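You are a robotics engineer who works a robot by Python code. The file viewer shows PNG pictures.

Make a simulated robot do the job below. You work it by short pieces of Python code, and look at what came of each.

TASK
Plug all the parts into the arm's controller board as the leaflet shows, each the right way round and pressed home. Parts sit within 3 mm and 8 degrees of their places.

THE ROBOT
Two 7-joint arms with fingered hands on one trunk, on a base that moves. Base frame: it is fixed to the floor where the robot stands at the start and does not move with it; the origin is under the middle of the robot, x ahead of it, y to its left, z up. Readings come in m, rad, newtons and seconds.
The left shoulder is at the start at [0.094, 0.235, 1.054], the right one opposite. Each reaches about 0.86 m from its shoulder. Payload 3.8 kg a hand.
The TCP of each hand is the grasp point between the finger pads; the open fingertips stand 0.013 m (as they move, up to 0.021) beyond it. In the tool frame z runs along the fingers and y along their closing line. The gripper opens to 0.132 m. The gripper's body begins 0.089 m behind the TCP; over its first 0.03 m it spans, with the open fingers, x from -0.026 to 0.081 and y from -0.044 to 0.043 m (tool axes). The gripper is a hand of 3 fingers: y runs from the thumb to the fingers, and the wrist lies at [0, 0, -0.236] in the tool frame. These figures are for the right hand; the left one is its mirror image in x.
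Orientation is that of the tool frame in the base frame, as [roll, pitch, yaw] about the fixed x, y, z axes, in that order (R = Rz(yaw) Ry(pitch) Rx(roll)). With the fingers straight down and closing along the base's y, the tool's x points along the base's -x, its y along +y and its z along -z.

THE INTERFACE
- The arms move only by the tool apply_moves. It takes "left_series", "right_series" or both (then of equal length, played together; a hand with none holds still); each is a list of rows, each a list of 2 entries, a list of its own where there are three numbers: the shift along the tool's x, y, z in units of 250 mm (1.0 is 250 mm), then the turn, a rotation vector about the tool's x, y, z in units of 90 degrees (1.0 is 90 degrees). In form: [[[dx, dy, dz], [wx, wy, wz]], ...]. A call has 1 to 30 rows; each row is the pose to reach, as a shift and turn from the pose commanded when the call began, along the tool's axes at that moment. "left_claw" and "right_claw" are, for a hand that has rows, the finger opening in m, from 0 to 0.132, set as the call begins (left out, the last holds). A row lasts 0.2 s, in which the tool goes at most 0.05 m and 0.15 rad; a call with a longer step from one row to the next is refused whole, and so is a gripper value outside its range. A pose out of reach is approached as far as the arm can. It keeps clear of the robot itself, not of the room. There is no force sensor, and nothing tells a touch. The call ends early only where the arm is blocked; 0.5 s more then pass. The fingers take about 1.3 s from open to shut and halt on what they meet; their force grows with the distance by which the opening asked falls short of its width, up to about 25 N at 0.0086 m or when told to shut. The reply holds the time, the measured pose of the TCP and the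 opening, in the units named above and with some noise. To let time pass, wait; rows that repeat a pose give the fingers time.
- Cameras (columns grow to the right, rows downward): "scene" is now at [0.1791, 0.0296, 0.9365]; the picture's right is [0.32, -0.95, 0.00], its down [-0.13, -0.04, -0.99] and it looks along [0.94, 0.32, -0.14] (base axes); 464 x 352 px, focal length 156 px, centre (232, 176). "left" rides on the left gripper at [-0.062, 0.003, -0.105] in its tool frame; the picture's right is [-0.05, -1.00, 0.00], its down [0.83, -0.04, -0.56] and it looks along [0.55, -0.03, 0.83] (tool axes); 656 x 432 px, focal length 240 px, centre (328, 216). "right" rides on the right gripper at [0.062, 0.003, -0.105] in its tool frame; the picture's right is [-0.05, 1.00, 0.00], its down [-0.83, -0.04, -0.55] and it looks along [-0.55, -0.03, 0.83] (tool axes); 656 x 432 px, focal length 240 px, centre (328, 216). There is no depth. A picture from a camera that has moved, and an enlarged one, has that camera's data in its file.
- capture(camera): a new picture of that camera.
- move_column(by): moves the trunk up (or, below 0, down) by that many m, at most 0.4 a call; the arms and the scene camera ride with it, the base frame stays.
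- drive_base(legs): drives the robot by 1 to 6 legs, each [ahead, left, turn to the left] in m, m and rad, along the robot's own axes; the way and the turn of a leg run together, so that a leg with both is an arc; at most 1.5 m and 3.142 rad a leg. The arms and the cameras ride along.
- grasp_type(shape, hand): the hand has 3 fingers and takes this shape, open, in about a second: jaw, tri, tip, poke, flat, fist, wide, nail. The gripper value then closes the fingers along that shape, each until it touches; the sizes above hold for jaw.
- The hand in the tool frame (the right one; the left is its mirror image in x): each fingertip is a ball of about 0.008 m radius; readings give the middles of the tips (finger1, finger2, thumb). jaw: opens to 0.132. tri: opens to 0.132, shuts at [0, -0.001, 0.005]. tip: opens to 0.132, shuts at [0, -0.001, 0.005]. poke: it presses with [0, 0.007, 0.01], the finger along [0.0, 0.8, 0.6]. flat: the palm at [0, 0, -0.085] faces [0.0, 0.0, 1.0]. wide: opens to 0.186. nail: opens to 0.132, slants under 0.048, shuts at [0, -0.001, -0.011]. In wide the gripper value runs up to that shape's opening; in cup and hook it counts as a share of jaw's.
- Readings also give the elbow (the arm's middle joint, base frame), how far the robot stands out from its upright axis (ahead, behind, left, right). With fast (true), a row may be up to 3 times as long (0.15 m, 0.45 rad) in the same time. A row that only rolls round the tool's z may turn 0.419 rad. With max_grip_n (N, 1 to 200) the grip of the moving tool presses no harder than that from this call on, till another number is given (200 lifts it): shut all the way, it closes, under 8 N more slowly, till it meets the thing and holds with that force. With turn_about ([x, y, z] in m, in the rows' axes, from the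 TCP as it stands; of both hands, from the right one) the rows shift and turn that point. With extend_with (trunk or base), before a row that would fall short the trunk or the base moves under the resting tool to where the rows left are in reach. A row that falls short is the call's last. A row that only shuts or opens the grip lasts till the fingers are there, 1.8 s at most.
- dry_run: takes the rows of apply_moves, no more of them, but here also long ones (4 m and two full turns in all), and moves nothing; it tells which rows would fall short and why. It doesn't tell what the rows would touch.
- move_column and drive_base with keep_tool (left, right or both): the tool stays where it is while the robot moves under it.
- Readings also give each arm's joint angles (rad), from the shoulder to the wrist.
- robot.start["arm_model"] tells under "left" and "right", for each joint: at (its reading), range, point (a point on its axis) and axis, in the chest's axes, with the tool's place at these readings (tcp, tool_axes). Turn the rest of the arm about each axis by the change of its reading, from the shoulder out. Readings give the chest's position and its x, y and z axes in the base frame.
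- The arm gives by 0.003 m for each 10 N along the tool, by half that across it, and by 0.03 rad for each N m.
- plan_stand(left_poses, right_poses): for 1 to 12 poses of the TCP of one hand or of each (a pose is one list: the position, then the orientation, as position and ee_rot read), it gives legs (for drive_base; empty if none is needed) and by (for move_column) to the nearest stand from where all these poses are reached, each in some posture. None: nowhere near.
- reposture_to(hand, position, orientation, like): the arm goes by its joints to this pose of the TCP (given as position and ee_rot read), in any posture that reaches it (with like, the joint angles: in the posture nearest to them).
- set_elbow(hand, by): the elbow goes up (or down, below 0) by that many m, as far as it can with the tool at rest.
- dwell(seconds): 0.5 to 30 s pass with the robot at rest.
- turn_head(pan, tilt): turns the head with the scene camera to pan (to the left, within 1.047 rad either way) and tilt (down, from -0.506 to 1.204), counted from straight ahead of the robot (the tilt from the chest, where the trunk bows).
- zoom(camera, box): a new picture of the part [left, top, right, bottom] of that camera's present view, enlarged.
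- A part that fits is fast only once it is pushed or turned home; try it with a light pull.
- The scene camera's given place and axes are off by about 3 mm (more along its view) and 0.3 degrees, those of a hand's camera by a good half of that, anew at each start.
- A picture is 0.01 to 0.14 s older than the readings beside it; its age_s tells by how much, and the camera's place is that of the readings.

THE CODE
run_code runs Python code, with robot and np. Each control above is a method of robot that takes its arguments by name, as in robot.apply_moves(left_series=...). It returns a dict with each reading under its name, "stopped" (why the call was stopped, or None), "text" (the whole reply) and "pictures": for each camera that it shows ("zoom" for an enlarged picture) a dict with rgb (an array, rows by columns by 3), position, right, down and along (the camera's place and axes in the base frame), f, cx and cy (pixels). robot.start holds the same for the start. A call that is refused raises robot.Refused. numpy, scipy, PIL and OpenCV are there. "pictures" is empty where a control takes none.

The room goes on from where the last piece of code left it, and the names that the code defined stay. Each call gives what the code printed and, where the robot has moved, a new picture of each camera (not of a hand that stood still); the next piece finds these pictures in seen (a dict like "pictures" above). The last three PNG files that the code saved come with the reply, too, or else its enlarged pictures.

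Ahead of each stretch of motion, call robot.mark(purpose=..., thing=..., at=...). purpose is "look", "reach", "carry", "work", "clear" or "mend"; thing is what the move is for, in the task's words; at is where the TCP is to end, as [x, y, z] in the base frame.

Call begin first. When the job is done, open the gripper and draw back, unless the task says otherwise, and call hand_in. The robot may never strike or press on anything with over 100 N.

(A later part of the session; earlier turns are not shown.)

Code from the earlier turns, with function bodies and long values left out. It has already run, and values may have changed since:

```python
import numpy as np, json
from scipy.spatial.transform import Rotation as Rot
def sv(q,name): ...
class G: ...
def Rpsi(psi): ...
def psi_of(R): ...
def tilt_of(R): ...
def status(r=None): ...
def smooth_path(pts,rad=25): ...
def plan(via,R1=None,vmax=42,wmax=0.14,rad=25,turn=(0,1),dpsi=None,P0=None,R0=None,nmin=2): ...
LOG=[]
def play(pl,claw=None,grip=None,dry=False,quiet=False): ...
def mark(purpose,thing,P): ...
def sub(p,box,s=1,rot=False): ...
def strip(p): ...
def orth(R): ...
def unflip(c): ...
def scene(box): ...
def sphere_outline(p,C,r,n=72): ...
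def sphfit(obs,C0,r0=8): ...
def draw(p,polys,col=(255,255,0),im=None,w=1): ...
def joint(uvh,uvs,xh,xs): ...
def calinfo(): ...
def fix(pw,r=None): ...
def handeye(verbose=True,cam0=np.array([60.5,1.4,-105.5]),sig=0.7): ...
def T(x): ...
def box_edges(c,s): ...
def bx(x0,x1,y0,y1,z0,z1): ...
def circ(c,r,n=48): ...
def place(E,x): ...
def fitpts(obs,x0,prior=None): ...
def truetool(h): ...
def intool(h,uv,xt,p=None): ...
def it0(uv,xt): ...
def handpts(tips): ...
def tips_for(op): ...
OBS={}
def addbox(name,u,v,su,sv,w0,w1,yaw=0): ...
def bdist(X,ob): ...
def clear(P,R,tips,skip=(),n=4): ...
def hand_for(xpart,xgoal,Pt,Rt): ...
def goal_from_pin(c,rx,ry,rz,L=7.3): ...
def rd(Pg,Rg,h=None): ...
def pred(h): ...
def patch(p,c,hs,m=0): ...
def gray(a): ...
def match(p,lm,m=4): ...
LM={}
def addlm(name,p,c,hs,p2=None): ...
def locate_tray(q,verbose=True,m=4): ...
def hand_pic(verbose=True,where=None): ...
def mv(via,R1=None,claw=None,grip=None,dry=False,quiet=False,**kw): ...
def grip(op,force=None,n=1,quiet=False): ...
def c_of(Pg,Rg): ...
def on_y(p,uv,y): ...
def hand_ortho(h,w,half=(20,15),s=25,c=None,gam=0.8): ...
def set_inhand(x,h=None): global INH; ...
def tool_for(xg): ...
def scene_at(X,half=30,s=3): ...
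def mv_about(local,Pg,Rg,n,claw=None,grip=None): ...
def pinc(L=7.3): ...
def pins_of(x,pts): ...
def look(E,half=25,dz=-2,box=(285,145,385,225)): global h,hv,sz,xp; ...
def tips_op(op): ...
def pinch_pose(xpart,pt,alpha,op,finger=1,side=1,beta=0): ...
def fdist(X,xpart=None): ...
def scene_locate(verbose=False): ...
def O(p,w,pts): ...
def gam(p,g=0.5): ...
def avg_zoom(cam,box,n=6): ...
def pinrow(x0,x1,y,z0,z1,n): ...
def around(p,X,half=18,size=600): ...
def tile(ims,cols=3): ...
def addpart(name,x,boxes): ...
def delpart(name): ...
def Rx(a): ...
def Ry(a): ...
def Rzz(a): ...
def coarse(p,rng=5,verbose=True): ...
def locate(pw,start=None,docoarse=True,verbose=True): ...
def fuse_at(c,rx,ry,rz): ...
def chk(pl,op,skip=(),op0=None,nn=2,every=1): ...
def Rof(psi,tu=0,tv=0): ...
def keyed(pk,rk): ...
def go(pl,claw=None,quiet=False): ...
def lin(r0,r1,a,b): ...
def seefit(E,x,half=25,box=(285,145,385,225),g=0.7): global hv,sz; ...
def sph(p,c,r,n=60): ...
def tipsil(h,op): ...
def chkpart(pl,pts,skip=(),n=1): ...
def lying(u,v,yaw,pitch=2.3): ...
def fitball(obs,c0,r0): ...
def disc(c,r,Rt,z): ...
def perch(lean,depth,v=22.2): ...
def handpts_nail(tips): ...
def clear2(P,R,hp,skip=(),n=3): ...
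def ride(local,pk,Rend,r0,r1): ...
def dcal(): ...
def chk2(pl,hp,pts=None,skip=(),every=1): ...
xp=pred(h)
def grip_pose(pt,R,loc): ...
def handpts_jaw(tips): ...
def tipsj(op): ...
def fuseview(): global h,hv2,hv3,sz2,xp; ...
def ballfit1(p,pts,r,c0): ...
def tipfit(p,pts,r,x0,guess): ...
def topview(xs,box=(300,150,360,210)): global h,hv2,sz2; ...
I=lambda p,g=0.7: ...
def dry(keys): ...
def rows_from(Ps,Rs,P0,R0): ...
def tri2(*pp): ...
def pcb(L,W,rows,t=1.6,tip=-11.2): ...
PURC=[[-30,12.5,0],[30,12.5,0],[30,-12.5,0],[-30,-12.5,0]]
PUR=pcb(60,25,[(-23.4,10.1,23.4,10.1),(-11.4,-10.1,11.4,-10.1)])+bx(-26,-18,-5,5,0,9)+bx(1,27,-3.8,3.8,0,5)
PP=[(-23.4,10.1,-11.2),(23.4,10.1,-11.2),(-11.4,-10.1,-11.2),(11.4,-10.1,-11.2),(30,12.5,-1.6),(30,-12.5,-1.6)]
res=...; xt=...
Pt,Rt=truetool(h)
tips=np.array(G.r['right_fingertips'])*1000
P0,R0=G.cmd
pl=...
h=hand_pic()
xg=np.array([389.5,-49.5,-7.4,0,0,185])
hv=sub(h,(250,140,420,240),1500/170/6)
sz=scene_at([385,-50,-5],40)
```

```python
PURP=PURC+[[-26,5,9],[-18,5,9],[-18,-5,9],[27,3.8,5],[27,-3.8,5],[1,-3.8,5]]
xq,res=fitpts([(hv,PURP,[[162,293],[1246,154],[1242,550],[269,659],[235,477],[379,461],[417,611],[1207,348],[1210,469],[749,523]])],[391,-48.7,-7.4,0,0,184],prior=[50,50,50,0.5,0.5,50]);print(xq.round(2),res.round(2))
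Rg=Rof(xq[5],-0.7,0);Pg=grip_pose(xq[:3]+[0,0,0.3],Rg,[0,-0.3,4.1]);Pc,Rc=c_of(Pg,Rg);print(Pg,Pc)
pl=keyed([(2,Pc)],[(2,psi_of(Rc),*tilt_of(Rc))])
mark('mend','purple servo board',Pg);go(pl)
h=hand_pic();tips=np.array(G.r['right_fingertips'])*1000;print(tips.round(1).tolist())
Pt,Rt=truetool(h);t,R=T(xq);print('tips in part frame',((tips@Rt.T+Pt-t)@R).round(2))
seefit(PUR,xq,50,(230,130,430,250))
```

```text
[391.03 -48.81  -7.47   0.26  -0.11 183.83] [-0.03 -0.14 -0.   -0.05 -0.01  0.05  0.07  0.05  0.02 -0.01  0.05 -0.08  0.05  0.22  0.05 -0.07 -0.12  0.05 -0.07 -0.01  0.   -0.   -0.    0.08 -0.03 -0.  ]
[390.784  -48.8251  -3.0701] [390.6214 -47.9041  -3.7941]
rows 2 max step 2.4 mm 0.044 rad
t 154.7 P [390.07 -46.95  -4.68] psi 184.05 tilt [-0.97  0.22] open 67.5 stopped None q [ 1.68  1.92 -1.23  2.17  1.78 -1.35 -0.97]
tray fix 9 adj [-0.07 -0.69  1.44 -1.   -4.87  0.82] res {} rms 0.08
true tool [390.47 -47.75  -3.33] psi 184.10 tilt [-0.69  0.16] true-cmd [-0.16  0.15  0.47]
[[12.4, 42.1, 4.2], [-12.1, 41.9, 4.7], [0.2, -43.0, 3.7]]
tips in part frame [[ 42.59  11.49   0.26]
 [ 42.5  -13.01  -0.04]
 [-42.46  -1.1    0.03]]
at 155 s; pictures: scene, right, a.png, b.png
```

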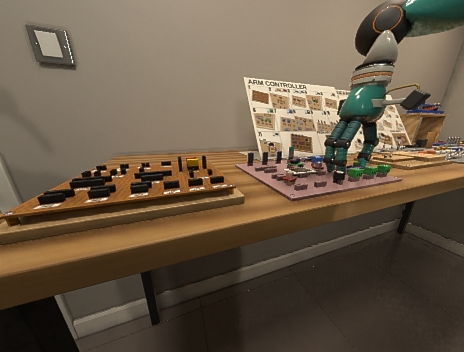

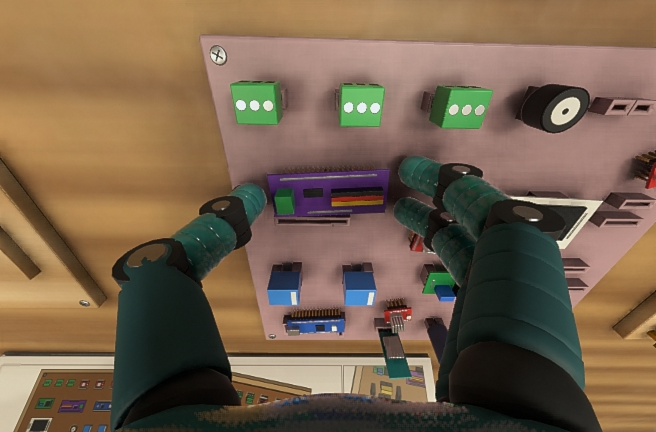

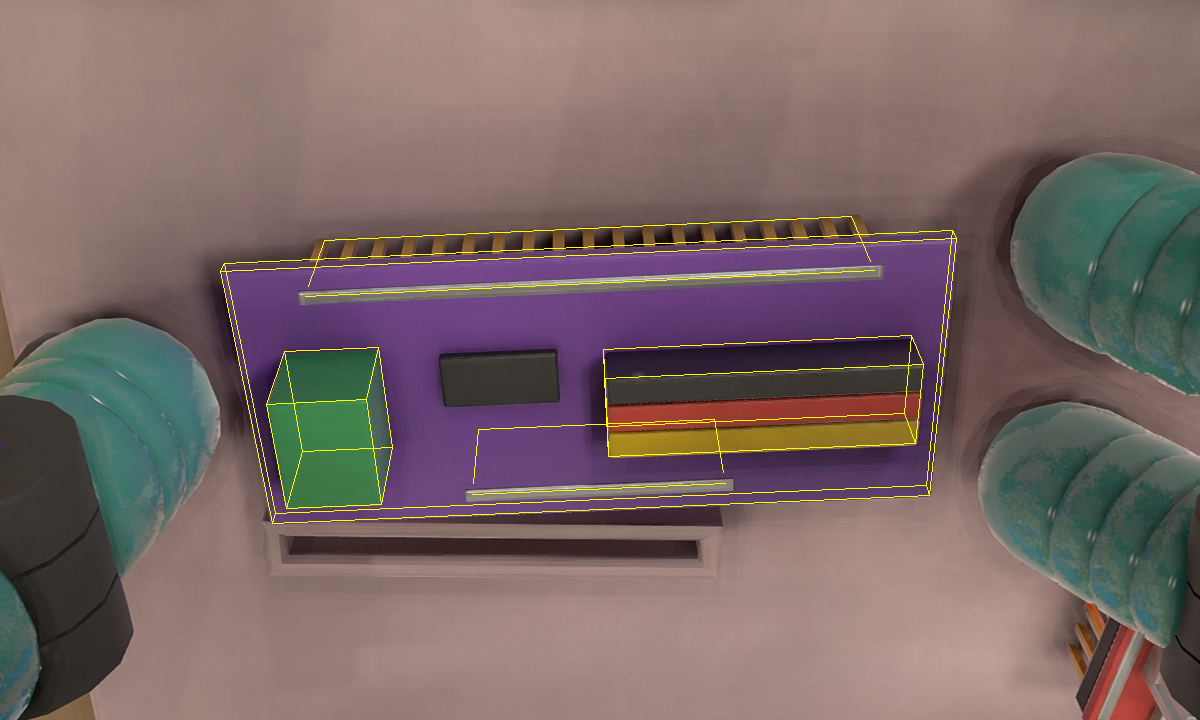

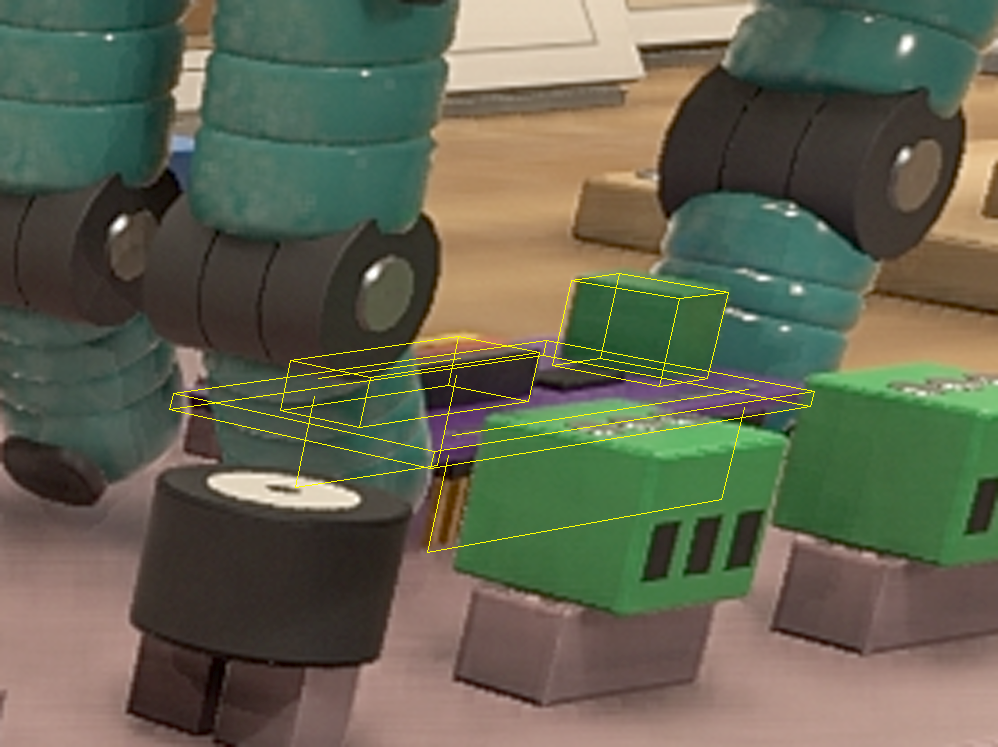

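```python
def balls(p,h=None,tips=None):
    Pt,Rt=truetool(h or G.h);tips=np.array(G.r['right_fingertips'])*1000 if tips is None else tips
    return [sph(p,Pt+Rt@t,r) for t,r in zip(tips,(7.7,7.7,8.5))]
hv=sub(h,(220,135,450,245),1600/230/6);draw(hv,balls(hv),col=(255,0,0),im=draw(gam(hv,0.7),place(PUR,xq))).save('a.png')
sz=scene_at([370,-50,-5],36);draw(sz,balls(sz),col=(255,0,0),im=draw(gam(sz,0.7),place(PUR,xq))).save('b.png')
```

```text
at 155 s; pictures: a.png, b.png
```

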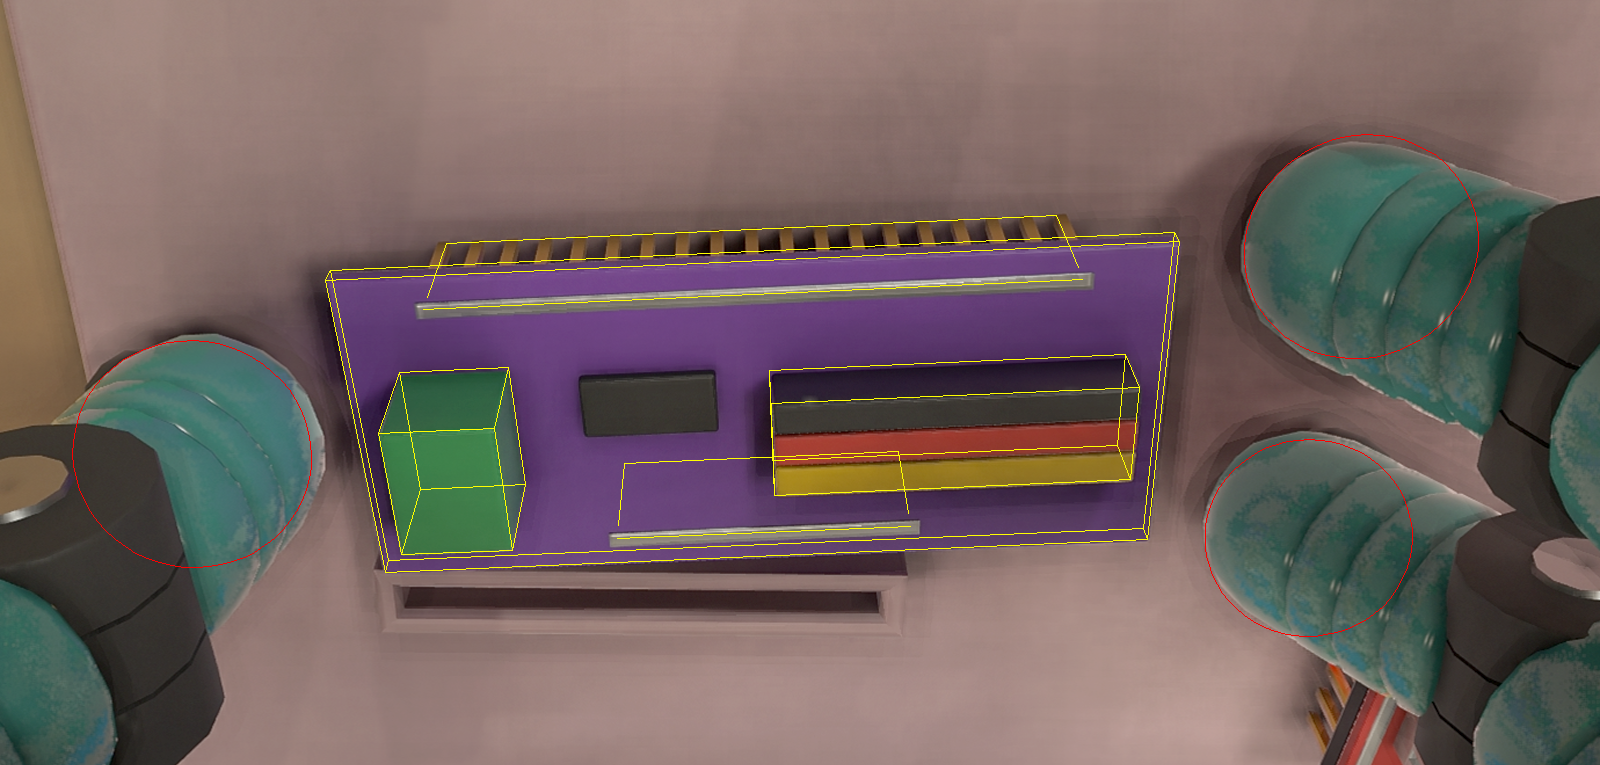

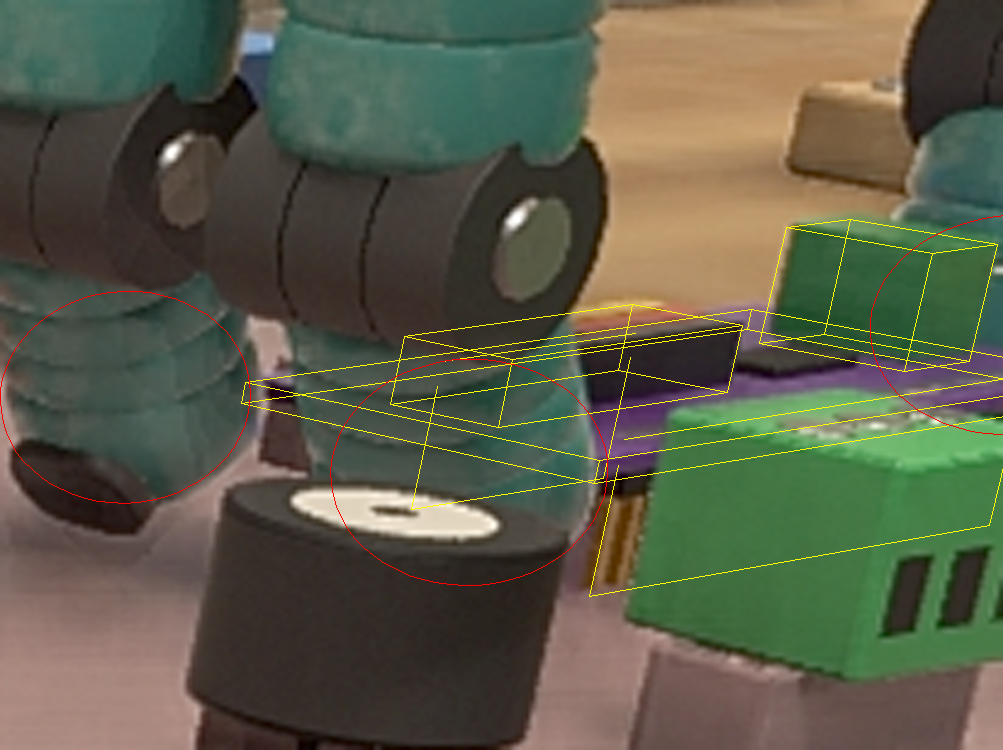

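```python
P0,R0=G.cmd
pl=(np.array([P0+[0,-0.9,1.1]]*4),[R0]*4,P0,R0)
def go(pl,claw=None,quiet=False,force=None):
    r=play(pl,claw=claw,grip=force,quiet=quiet);G.prev=G.cmd;G.cmd=(pl[0][-1],pl[1][-1]);LOG[-1]['cmd']=G.cmd
    if r['stopped']: print(r['text'])
    return r
mark('reach','purple servo board',pl[0][-1]);go(pl,claw=50,force=5)
h=hand_pic();tips=np.array(G.r['right_fingertips'])*1000;print(tips.round(1).tolist())
Pt,Rt=truetool(h);t,R=T(xq);print('tips in part frame',((tips@Rt.T+Pt-t)@R).round(2))
hv=sub(h,(220,135,450,245),1600/230/6);draw(hv,balls(hv),col=(255,0,0),im=draw(gam(hv,0.7),place(PUR,xq))).save('a.png')
scene_locate();sz=scene_at([370,-50,-5],36);draw(sz,balls(sz),col=(255,0,0),im=draw(gam(sz,0.7),place(PUR,xq))).save('b.png')
```

```text
t 155.7 P [389.33 -48.5   -1.28] psi 184.05 tilt [-0.91  0.22] open 56.7 stopped None q [ 1.68  1.92 -1.23  2.18  1.78 -1.35 -0.97]
tray fix 9 adj [ 0.54 -0.06 -0.79 -1.25 -4.2   1.08] res {} rms 0.09
true tool [390.24 -48.7   -2.16] psi 184.11 tilt [-0.67  0.15] true-cmd [-0.38  0.1   0.53]
[[11.8, 37.0, 4.5], [-13.1, 36.5, 4.7], [-0.2, -37.2, 4.0]]
tips in part frame [[ 37.78  11.81   1.07]
 [ 37.4  -13.09   1.06]
 [-36.37  -0.55   0.96]]
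at 156 s; pictures: scene, right, a.png, b.png
```

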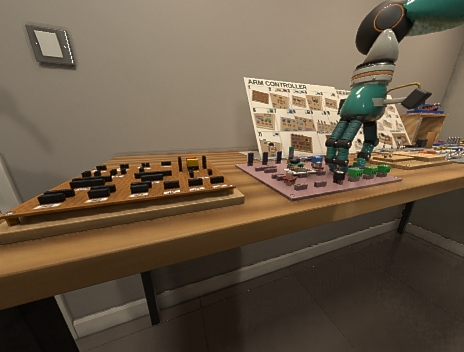

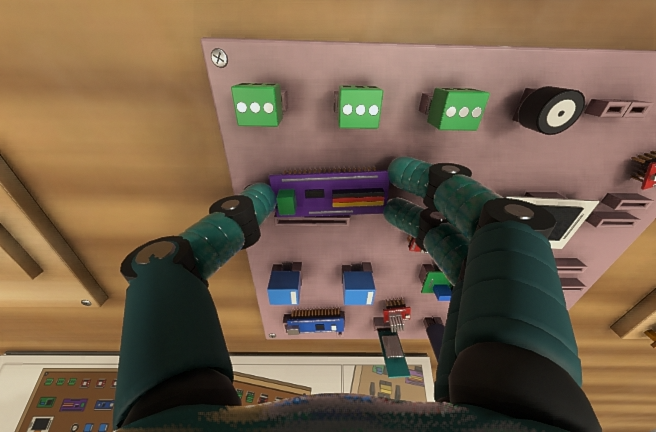

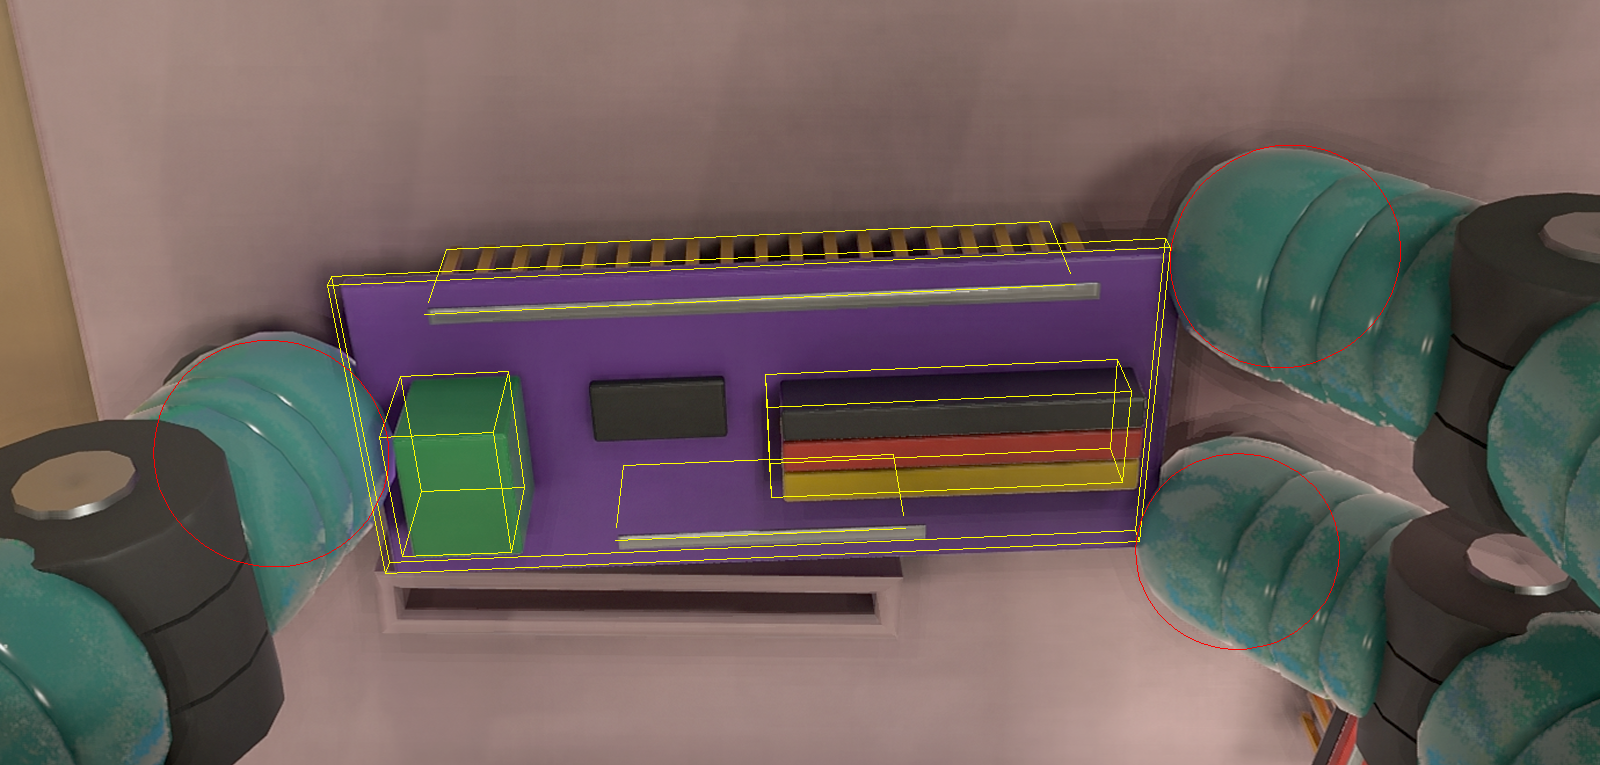

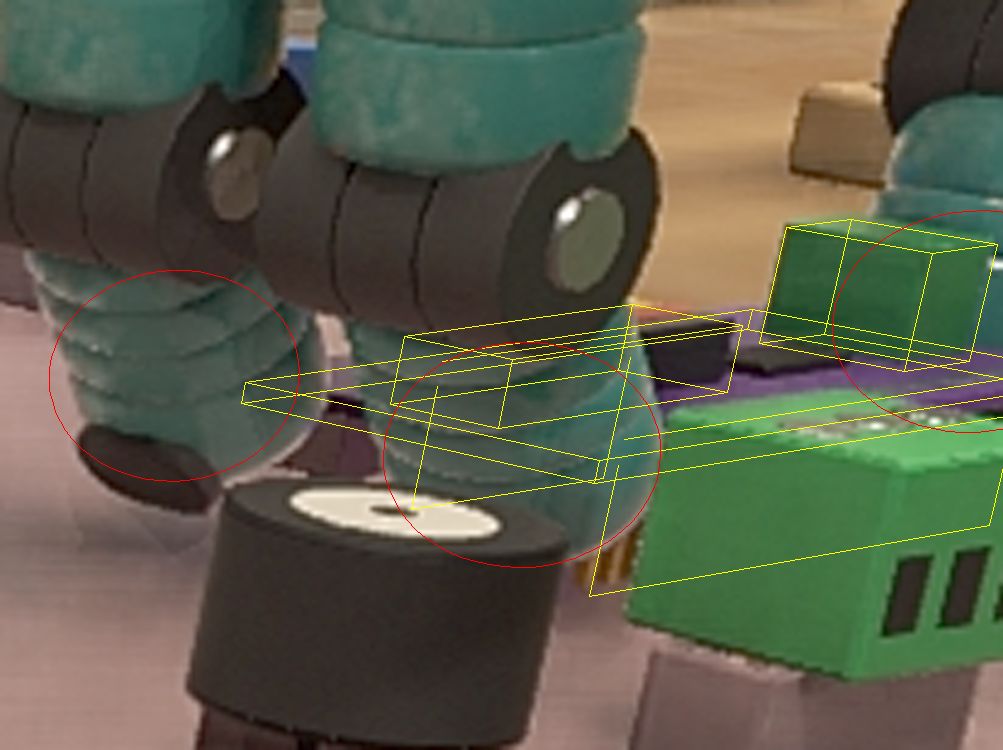

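```python
xq,res=fitpts([(hv,PURP,[[340,285],[1182,250],[1149,546],[399,571],[394,438],[505,434],[521,552],[1144,399],[1136,489],[784,500]])],xq,prior=[50,50,50,1,1,50]);print(xq.round(2),res.round(2));set_inhand(xq)
P0,R0=G.cmd
pl=(np.array([P0+[0,0,w_] for w_ in (3,9,17,24)]),[R0]*4,P0,R0)
mark('carry','purple servo board',[5,-18,25]);go(pl)
look(PUR,45,-4,(220,135,450,245))
```

```text
[390.18 -48.68  -7.52   0.71  -0.7  183.68] [ 0.09  0.04  0.13  0.23  0.13 -0.02 -0.11  0.05 -0.17 -0.02  0.07 -0.03  0.16  0.03 -0.04 -0.14 -0.14 -0.12 -0.13 -0.01 -0.    0.   -0.    0.07 -0.09 -0.  ]
in hand [-0.01 -0.    5.36]
t 157.0 P [391.51 -48.23  20.72] psi 184.05 tilt [-0.91  0.22] open 56.1 stopped None q [ 1.71  1.94 -1.19  2.17  1.83 -1.41 -0.98]
tray fix 10 adj [-0.37 -1.05  0.13 -0.36 -3.75  1.78] res {} rms 0.07
true tool [391.43 -49.32  20.81] psi 184.15 tilt [-0.7  0.2] true-cmd [ 0.81 -0.51 -0.5 ]
pred [ 391.36  -49.29   15.45    0.66   -0.73 -176.28] tips [[11.8, 37.0, 4.5], [-13.1, 36.5, 4.7], [-0.2, -37.2, 4.0]]
at 157 s; pictures: scene, right, a.png, b.png
```

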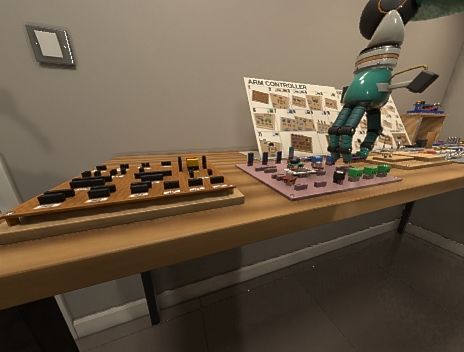

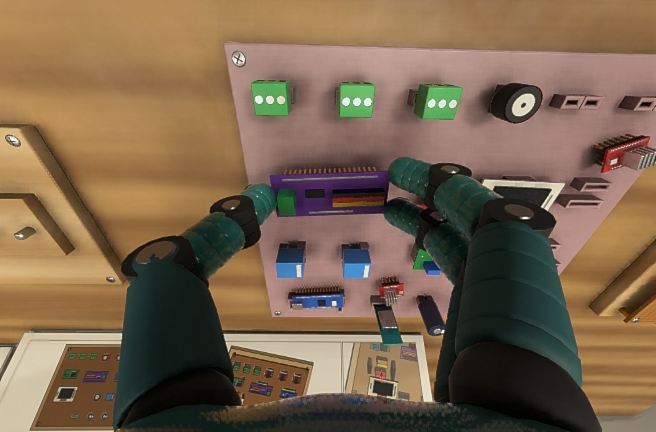

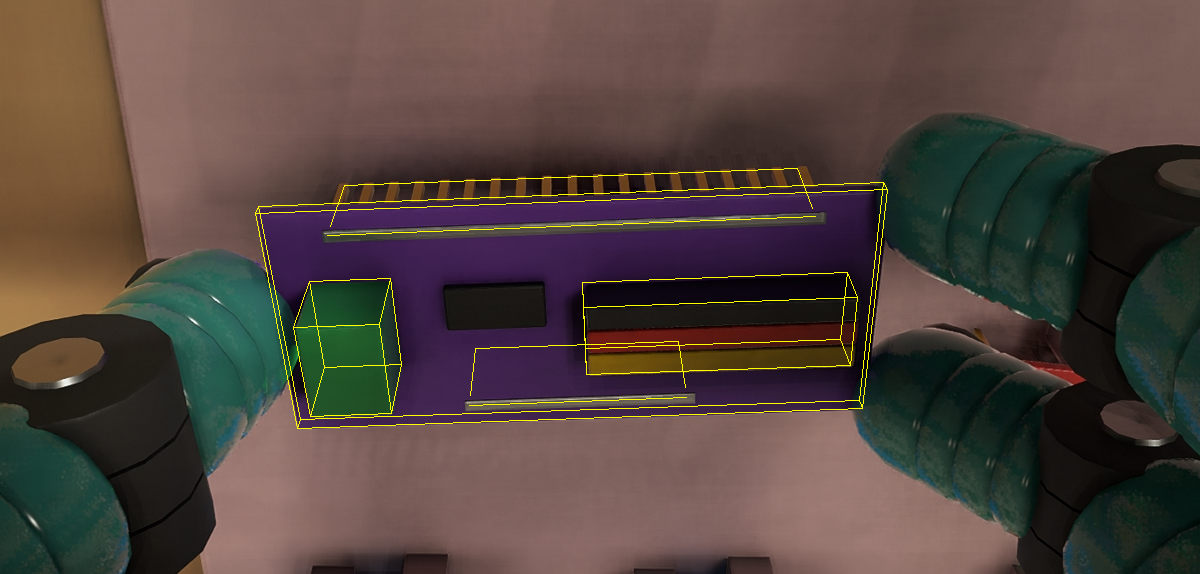

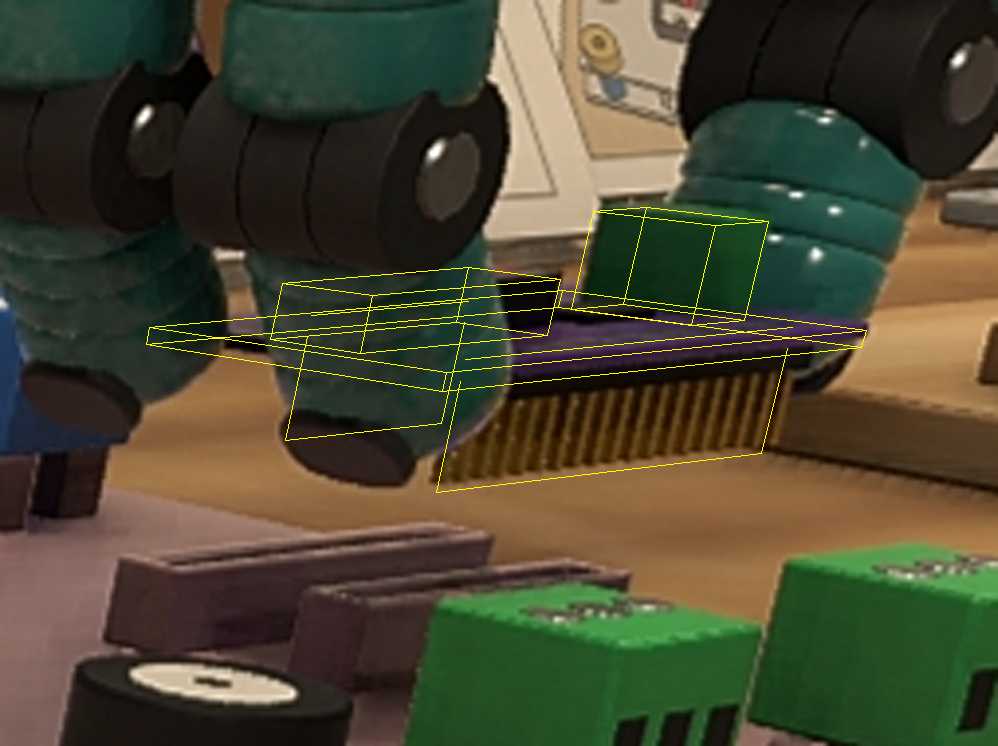

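```python
def socks(*names):
    E=[]
    for n in names:
        c,s,_=OBS[n];w=c[2]+s[2]
        for a,dz in ((0,0),(0.9,0),(2.15,-1.3)):
            x,y=s[0]-a,s[1]-a;E.append(np.array([[c[0]-x,c[1]-y,w+dz],[c[0]+x,c[1]-y,w+dz],[c[0]+x,c[1]+y,w+dz],[c[0]-x,c[1]+y,w+dz],[c[0]-x,c[1]-y,w+dz]]))
    return E
print({k:(v[0].round(2).tolist(),(2*v[1]).round(1).tolist()) for k,v in OBS.items() if k[0]=='s'})
OFF=np.array([0.05,0.13,0])
xg=np.r_[np.array([5,-18,23.0])+OFF,0,0,0];Pg,Rg=tool_for(xg);print(Pg,psi_of(Rg),tilt_of(Rg))
Pc=Pg-[0,-0.5,1.6];ps=(psi_of(Rg)+180)%360-180
pl=keyed([(2,[386,-49,42]),(5,[345,-47,56]),(19,[38,-22,56]),(22,Pc+[1,0,17]),(25,Pc)],lin(0,24,[psi_of(G.cmd[1]),*tilt_of(G.cmd[1])],[ps,*tilt_of(Rg)]))
print(robot.dry_run(right_series=rows_from(*pl))['text'])
PPA=PP+[(-30,12.5,-1.6),(-30,-12.5,-1.6),(0,10.1,-11.2),(0,-10.1,-11.2)]
chk2(pl,handpts_jaw(tips),PPA,every=3)
sv(gam(sz,0.6),'b.png')
```

```text
{'sdispL': ([46.0, 22.2, 11.75], [5.9, 22.7, 23.5]), 'sdispR': ([90.0, 22.2, 11.75], [6.0, 14.8, 23.5]), 'sF10': ([68.0, 33.0, 4.25], [19.6, 5.8, 8.5]), 'sF20': ([68.0, 11.0, 4.25], [19.6, 5.8, 8.5]), 's5Va': ([61.0, -24.0, 4.25], [5.8, 18.5, 8.5]), 's5Vb': ([91.0, -24.0, 4.25], [5.8, 12.5, 8.5]), 'sRAD': ([20.0, 70.0, 4.25], [18.4, 5.8, 8.5]), 'sSVa': ([5.0, -7.9, 4.25], [52.5, 5.8, 8.5]), 'sSVb': ([5.0, -28.1, 4.25], [28.6, 5.8, 8.5]), 'sCPa': ([-72.0, -10.4, 4.25], [42.5, 5.8, 8.5]), 'sCPb': ([-72.0, -25.6, 4.25], [34.6, 5.8, 8.5]), 'sBZ': ([-18.0, 28.0, 4.25], [5.8, 13.4, 8.5]), 'sC0': ([-90.0, 70.0, 4.25], [13.3, 5.8, 8.5]), 'sC1': ([-54.0, 70.0, 4.25], [13.3, 5.8, 8.5]), 'sC2': ([-18.0, 70.0, 4.25], [13.3, 5.8, 8.5]), 'sK0a': ([-95.0, 28.0, 4.25], [5.8, 14.6, 8.5]), 'sK0b': ([-81.0, 28.0, 4.25], [5.8, 9.6, 8.5]), 'sK1a': ([-59.0, 28.0, 4.25],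 [5.8, 14.6, 8.5]), 'sK1b': ([-45.0, 28.0, 4.25], [5.8, 9.6, 8.5]), 'sM0a': ([-84.0, -57.65, 4.25], [22.5, 5.8, 8.5]), 'sM0b': ([-84.0, -70.35, 4.25], [17.3, 5.8, 8.5]), 'sM1a': ([-44.0, -57.65, 4.25], [22.5, 5.8, 8.5]), 'sM1b': ([-44.0, -70.35, 4.25], [17.3, 5.8, 8.5]), 'sM2a': ([-4.0, -57.65, 4.25], [22.5, 5.8, 8.5]), 'sM2b': ([-4.0, -70.35, 4.25], [17.3, 5.8, 8.5]), 'sX0': ([32.0, -68.0, 4.25], [18.6, 7.0, 8.5]), 'sX1': ([62.0, -68.0, 4.25], [18.6, 7.0, 8.5]), 'sX2': ([92.0, -68.0, 4.25], [18.6, 7.0, 8.5])}
[  5.0572 -17.7768  28.3587] 0.43521146980360614 [-0.043  -0.9061]
rows 25 max step 25.7 mm 0.139 rad
every row is in reach
right fingertips at the last pose, as now bent (base frame): [[0.663, 0.385, 0.868], [0.639, 0.389, 0.868], [0.663, 0.459, 0.869]]
0 [390.1 -49.4  29.5] [(20.7, 'drv1.1', 'f2n'), (24.6, 'term0', 'f1n')] (22.5, 'hNb')
3 [362.7 -48.4  53.3] [(37.3, 'drv1.1', 'f2n'), (41.2, 'term2', 'thn')] (37.2, 'term1')
6 [308.5 -45.2  55.5] [(38.6, 'term0', 'thn'), (45.6, 'buck.1', 'f2n')] (39.7, 'drv1.1')
9 [238.5 -40.3  55.5] [(47.3, 'drv0.1', 'th'), (49.6, 'disp', 'f2n')] (38.5, 'drv0.1')
12 [162.2 -34.3  55.5] [(57.8, 'board', 'f1n'), (59.1, 'h1', 'f2n')] (54.2, 'board')
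15 [ 91.7 -28.1  55.5] [(19.8, 'sdispR', 'f1n'), (29.7, 'yellow', 'f1')] (23.4, 'sdispR')
18 [ 38.8 -22.5  55.5] [(21.0, 'yellow', 'f1n'), (22.2, 'sdispL', 'f1')] (19.4, 'sdispL')
21 [  6.9 -17.8  43.3] [(8.4, 'sdispL', 'f1n'), (17.2, 'yellow', 'f1n')] (18.2, 'sSVa')
24 [  5.9 -17.8  26.3] [(8.9, 'sdispL', 'f1d'), (9.7, 'sSVa', 'f1')] (1.2, 'sSVa')
at 157 s; pictures: scene, b.png
```

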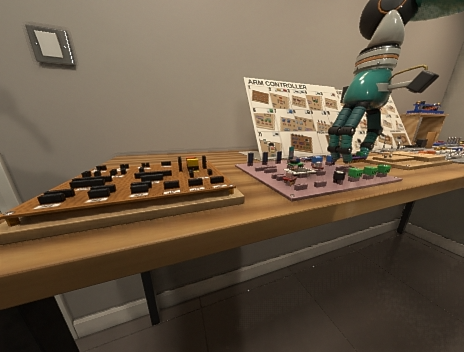

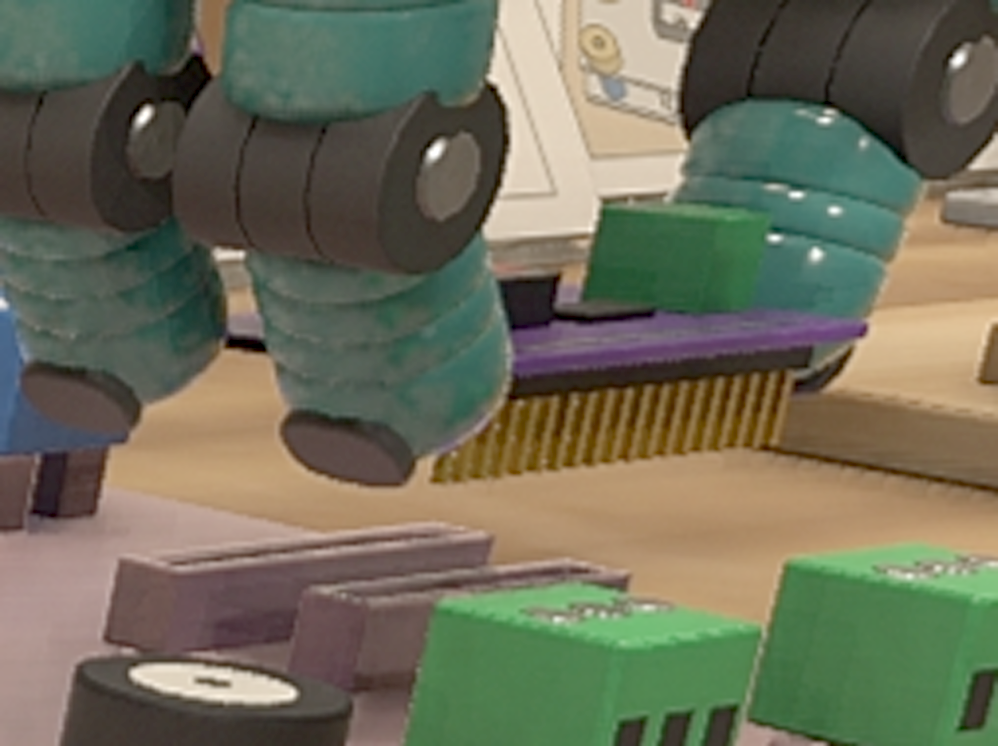

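```python
mark('carry','purple servo board',Pg);go(pl)
def look2(E,names,half=45,box=(220,135,450,245),dz=-6,g=0.65,x=None,new=True):
    global h,hv,sz,xp
    if new: h=hand_pic();print('tips',(np.array(G.r['right_fingertips'])*1000).round(1).tolist(),'open %.1f'%(G.r['right_opening']*1000))
    xp=pred(h) if x is None else np.array(x,float);print('pred',xp.round(2))
    hv=sub(h,box,min(1600/(box[2]-box[0]),1100/(box[3]-box[1]))/6);draw(hv,socks(*names),col=(0,255,255),im=draw(gam(hv,g),place(E,xp))).save('a.png')
    if new: scene_locate();sz=scene_at(xp[:3]+[0,0,dz],half)
    draw(sz,socks(*names),col=(0,255,255),im=draw(gam(sz,g),place(E,xp))).save('b.png')
look2(PUR,('sSVa','sSVb'))
```

```text
t 162.5 P [  5.52 -16.81  29.02] psi 0.30 tilt [-0.09 -1.09] open 56.1 stopped None q [ 2.59  0.74 -1.87  1.86  2.07 -1.13  2.99]
board fix nh 2301 dpos [-0.07 -1.99  0.21] drot [2.4 3.8 3. ]
true tool [  5.24 -18.56  29.08] psi 0.47 tilt [-0.3  -0.95] true-cmd [ 0.18 -1.29  2.32]
tips [[11.8, 37.0, 4.5], [-13.1, 36.5, 4.7], [-0.2, -37.2, 4.0]] open 56.1
pred [  5.21 -18.66  23.72  -0.05   0.26   0.03]
at 162 s; pictures: scene, right, a.png, b.png
```

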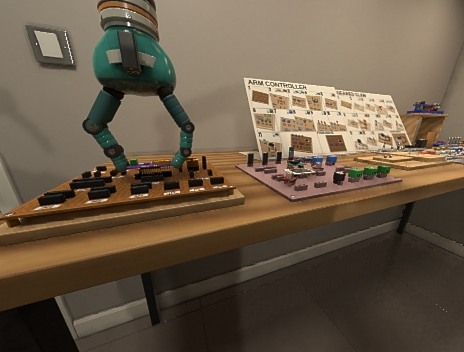

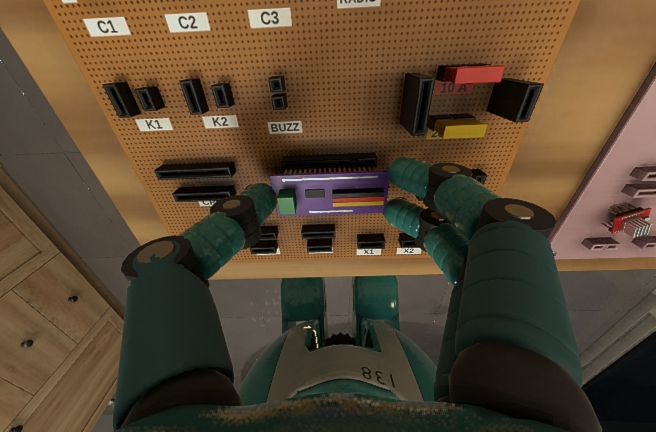

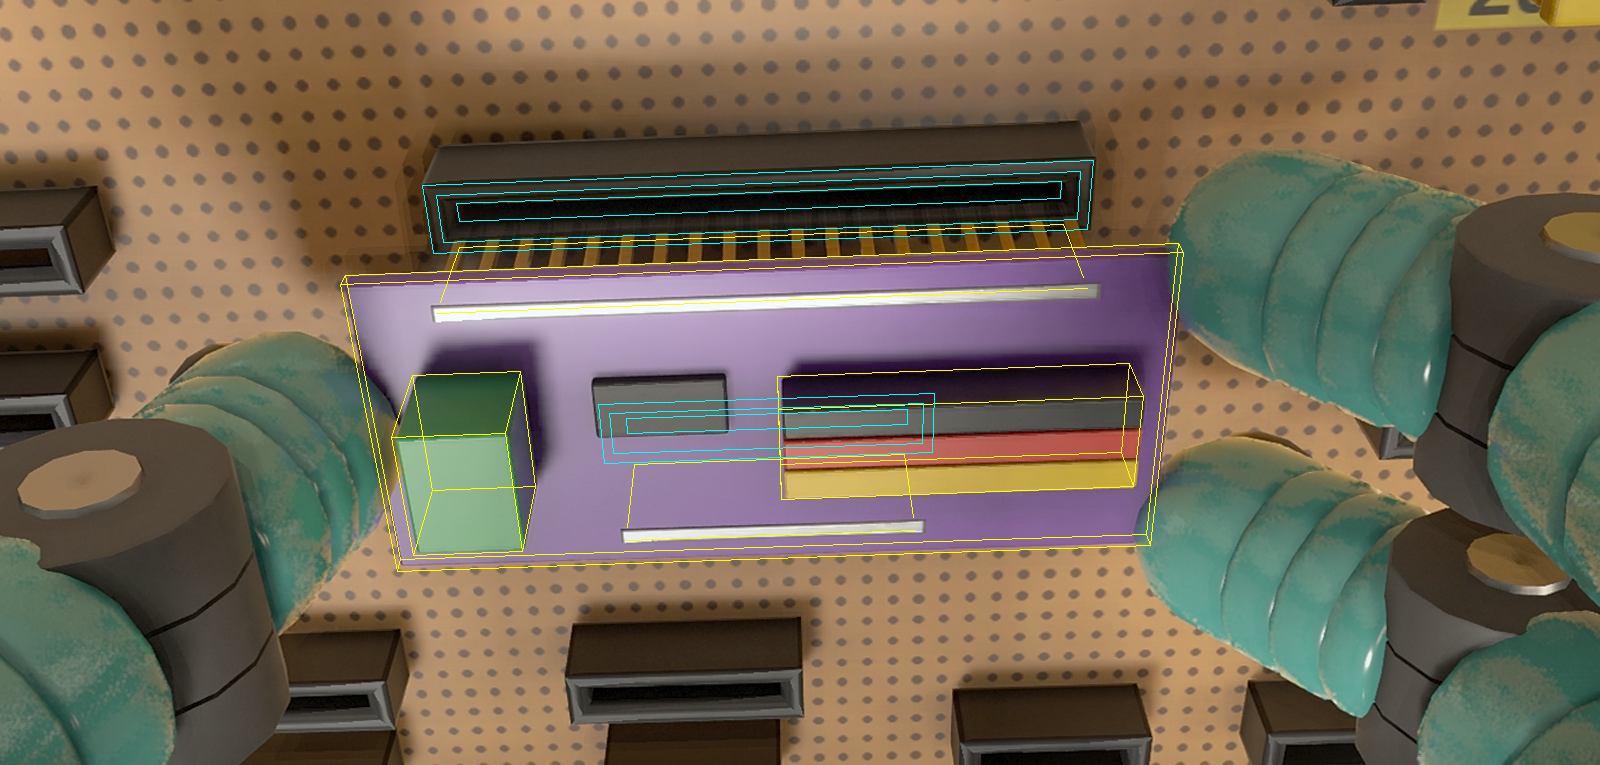

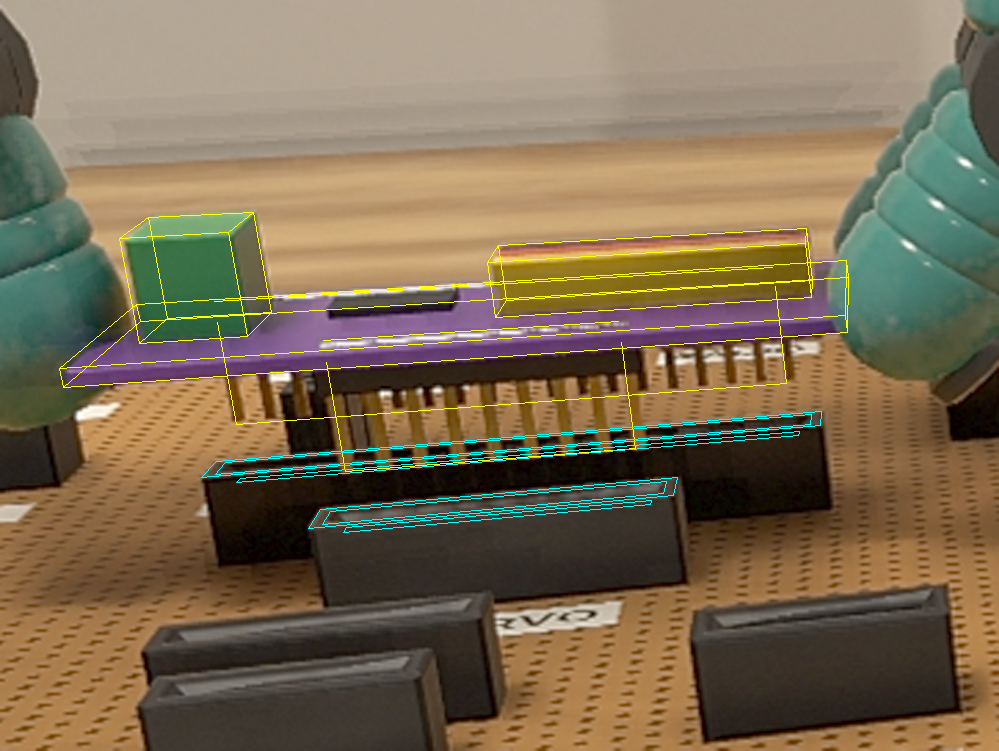

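```python
def nudge(steps,R=None,**kw):
    P0,R0=G.cmd;n=len(steps)
    Rs=[R0]*n if R is None else [R0@Rot.from_rotvec(Rot.from_matrix(R0.T@R).as_rotvec()*min(1,(i+1)/max(1,n-1))).as_matrix() for i in range(n)]
    return go((np.array([P0+np.array(s,float) for s in steps]),Rs,P0,R0),**kw)
mark('carry','purple servo board',G.cmd[0]+[0,0.6,-2])
nudge([(-0.1,0.5,-1.5),(-0.1,0.5,-3.2),(-0.1,0.5,-4.4)])
look2(PUR,('sSVa','sSVb'))
```

```text
t 163.2 P [  5.57 -15.38  24.32] psi 0.41 tilt [-0.08 -1.09] open 56.1 stopped None q [ 2.58  0.74 -1.87  1.85  2.06 -1.12  2.99]
board fix nh 2311 dpos [-0.79 -2.58  0.89] drot [1.4 3.4 2.9]
true tool [  4.61 -17.82  25.12] psi 0.58 tilt [-0.28 -1.01] true-cmd [-0.34 -1.04  2.76]
tips [[11.8, 37.0, 4.5], [-13.1, 36.5, 4.7], [-0.2, -37.2, 4.0]] open 56.1
pred [  4.58 -17.92  19.76  -0.1    0.24   0.14]
at 163 s; pictures: scene, right, a.png, b.png
```

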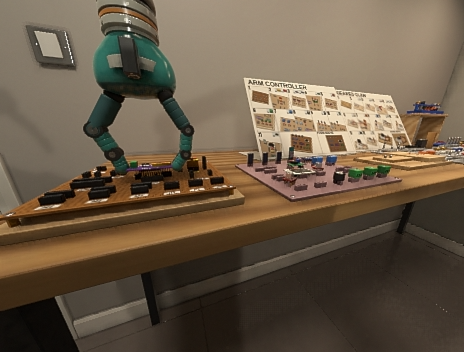

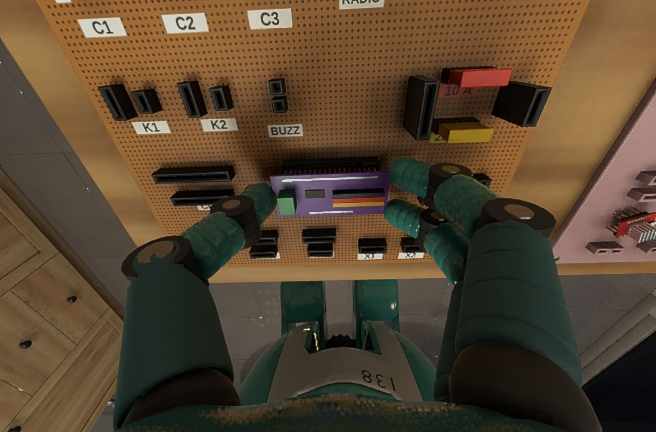

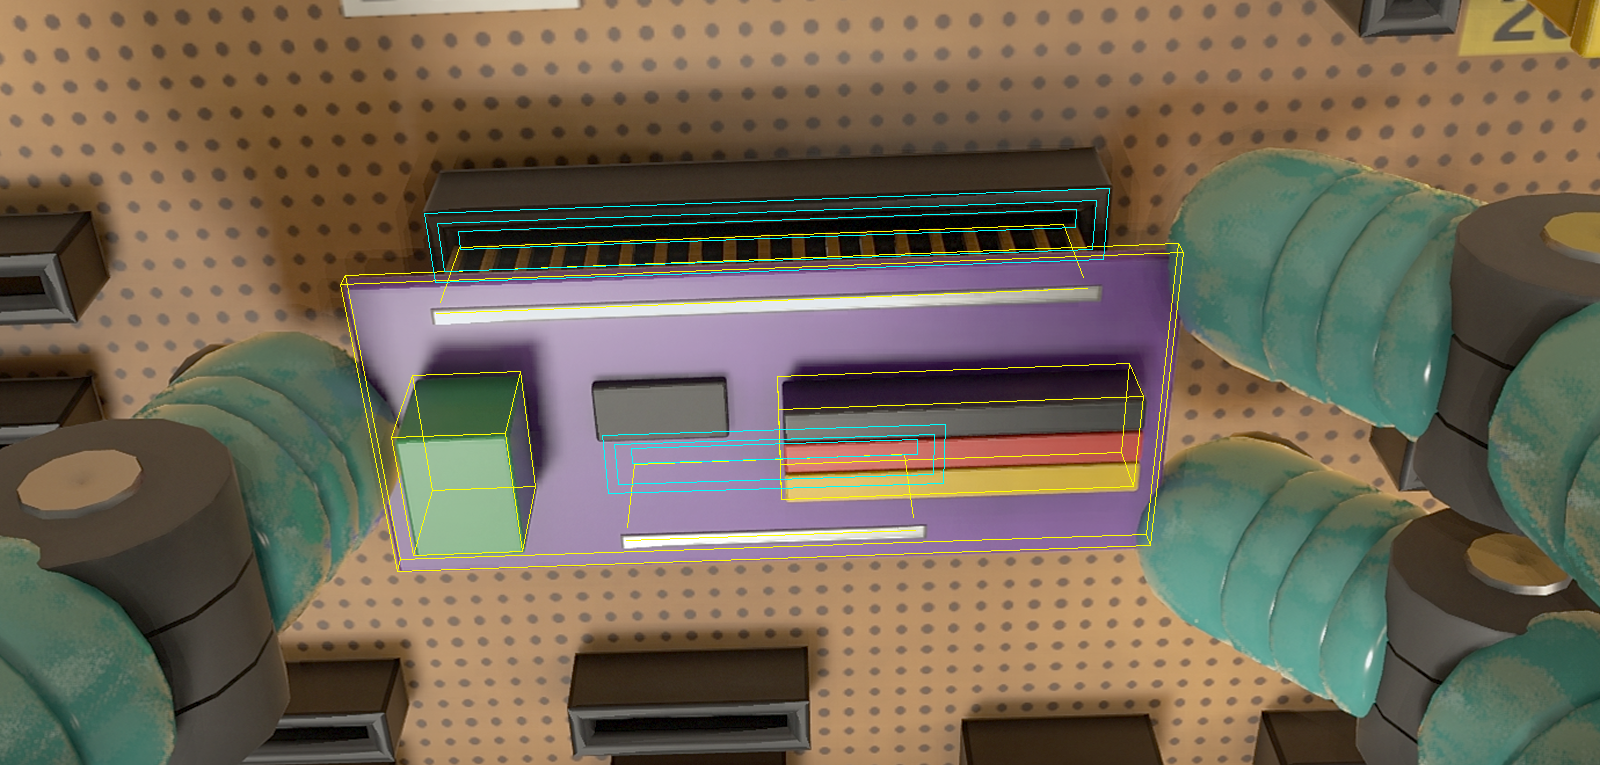

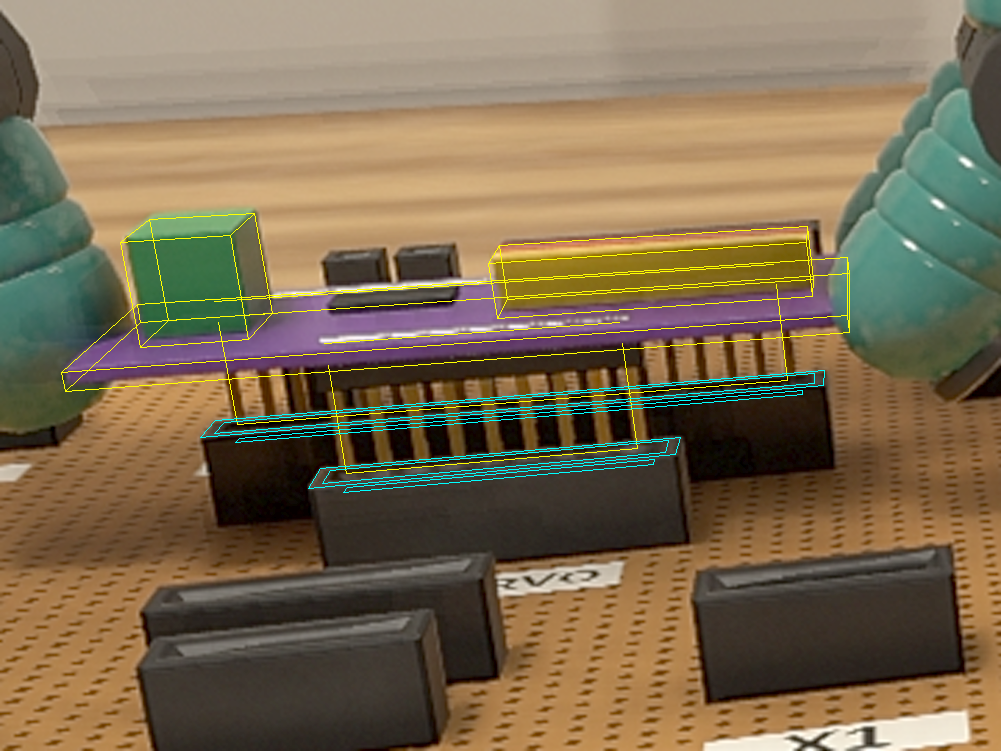

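```python
mark('clear','purple servo board',G.cmd[0]+[-2,0,27])
nudge([(0,0,0.1),(0,0,0.6),(0,0,6),(-1,0,17),(-2,0,25)],claw=69,force=200)
look2(PUR,('sSVa','sSVb'),x=[5.03,-17.95,20.1,0,0,0])
```

```text
t 165.5 P [  2.65 -16.09  49.32] psi 0.41 tilt [-0.08 -1.09] open 69.0 stopped None q [ 2.6   0.75 -1.84  1.83  2.1  -1.18  2.97]
board fix nh 2665 dpos [ 0.5  -1.18 -0.16] drot [2.2 3.6 2.7]
true tool [  2.94 -17.05  49.02] psi 0.57 tilt [-0.29 -0.96] true-cmd [-0.01 -0.27  1.66]
tips [[12.7, 42.6, 5.6], [-12.1, 41.7, 5.6], [0.8, -44.4, 3.5]] open 69.0
pred [  5.03 -17.95  20.1    0.     0.     0.  ]
at 166 s; pictures: scene, right, a.png, b.png
```

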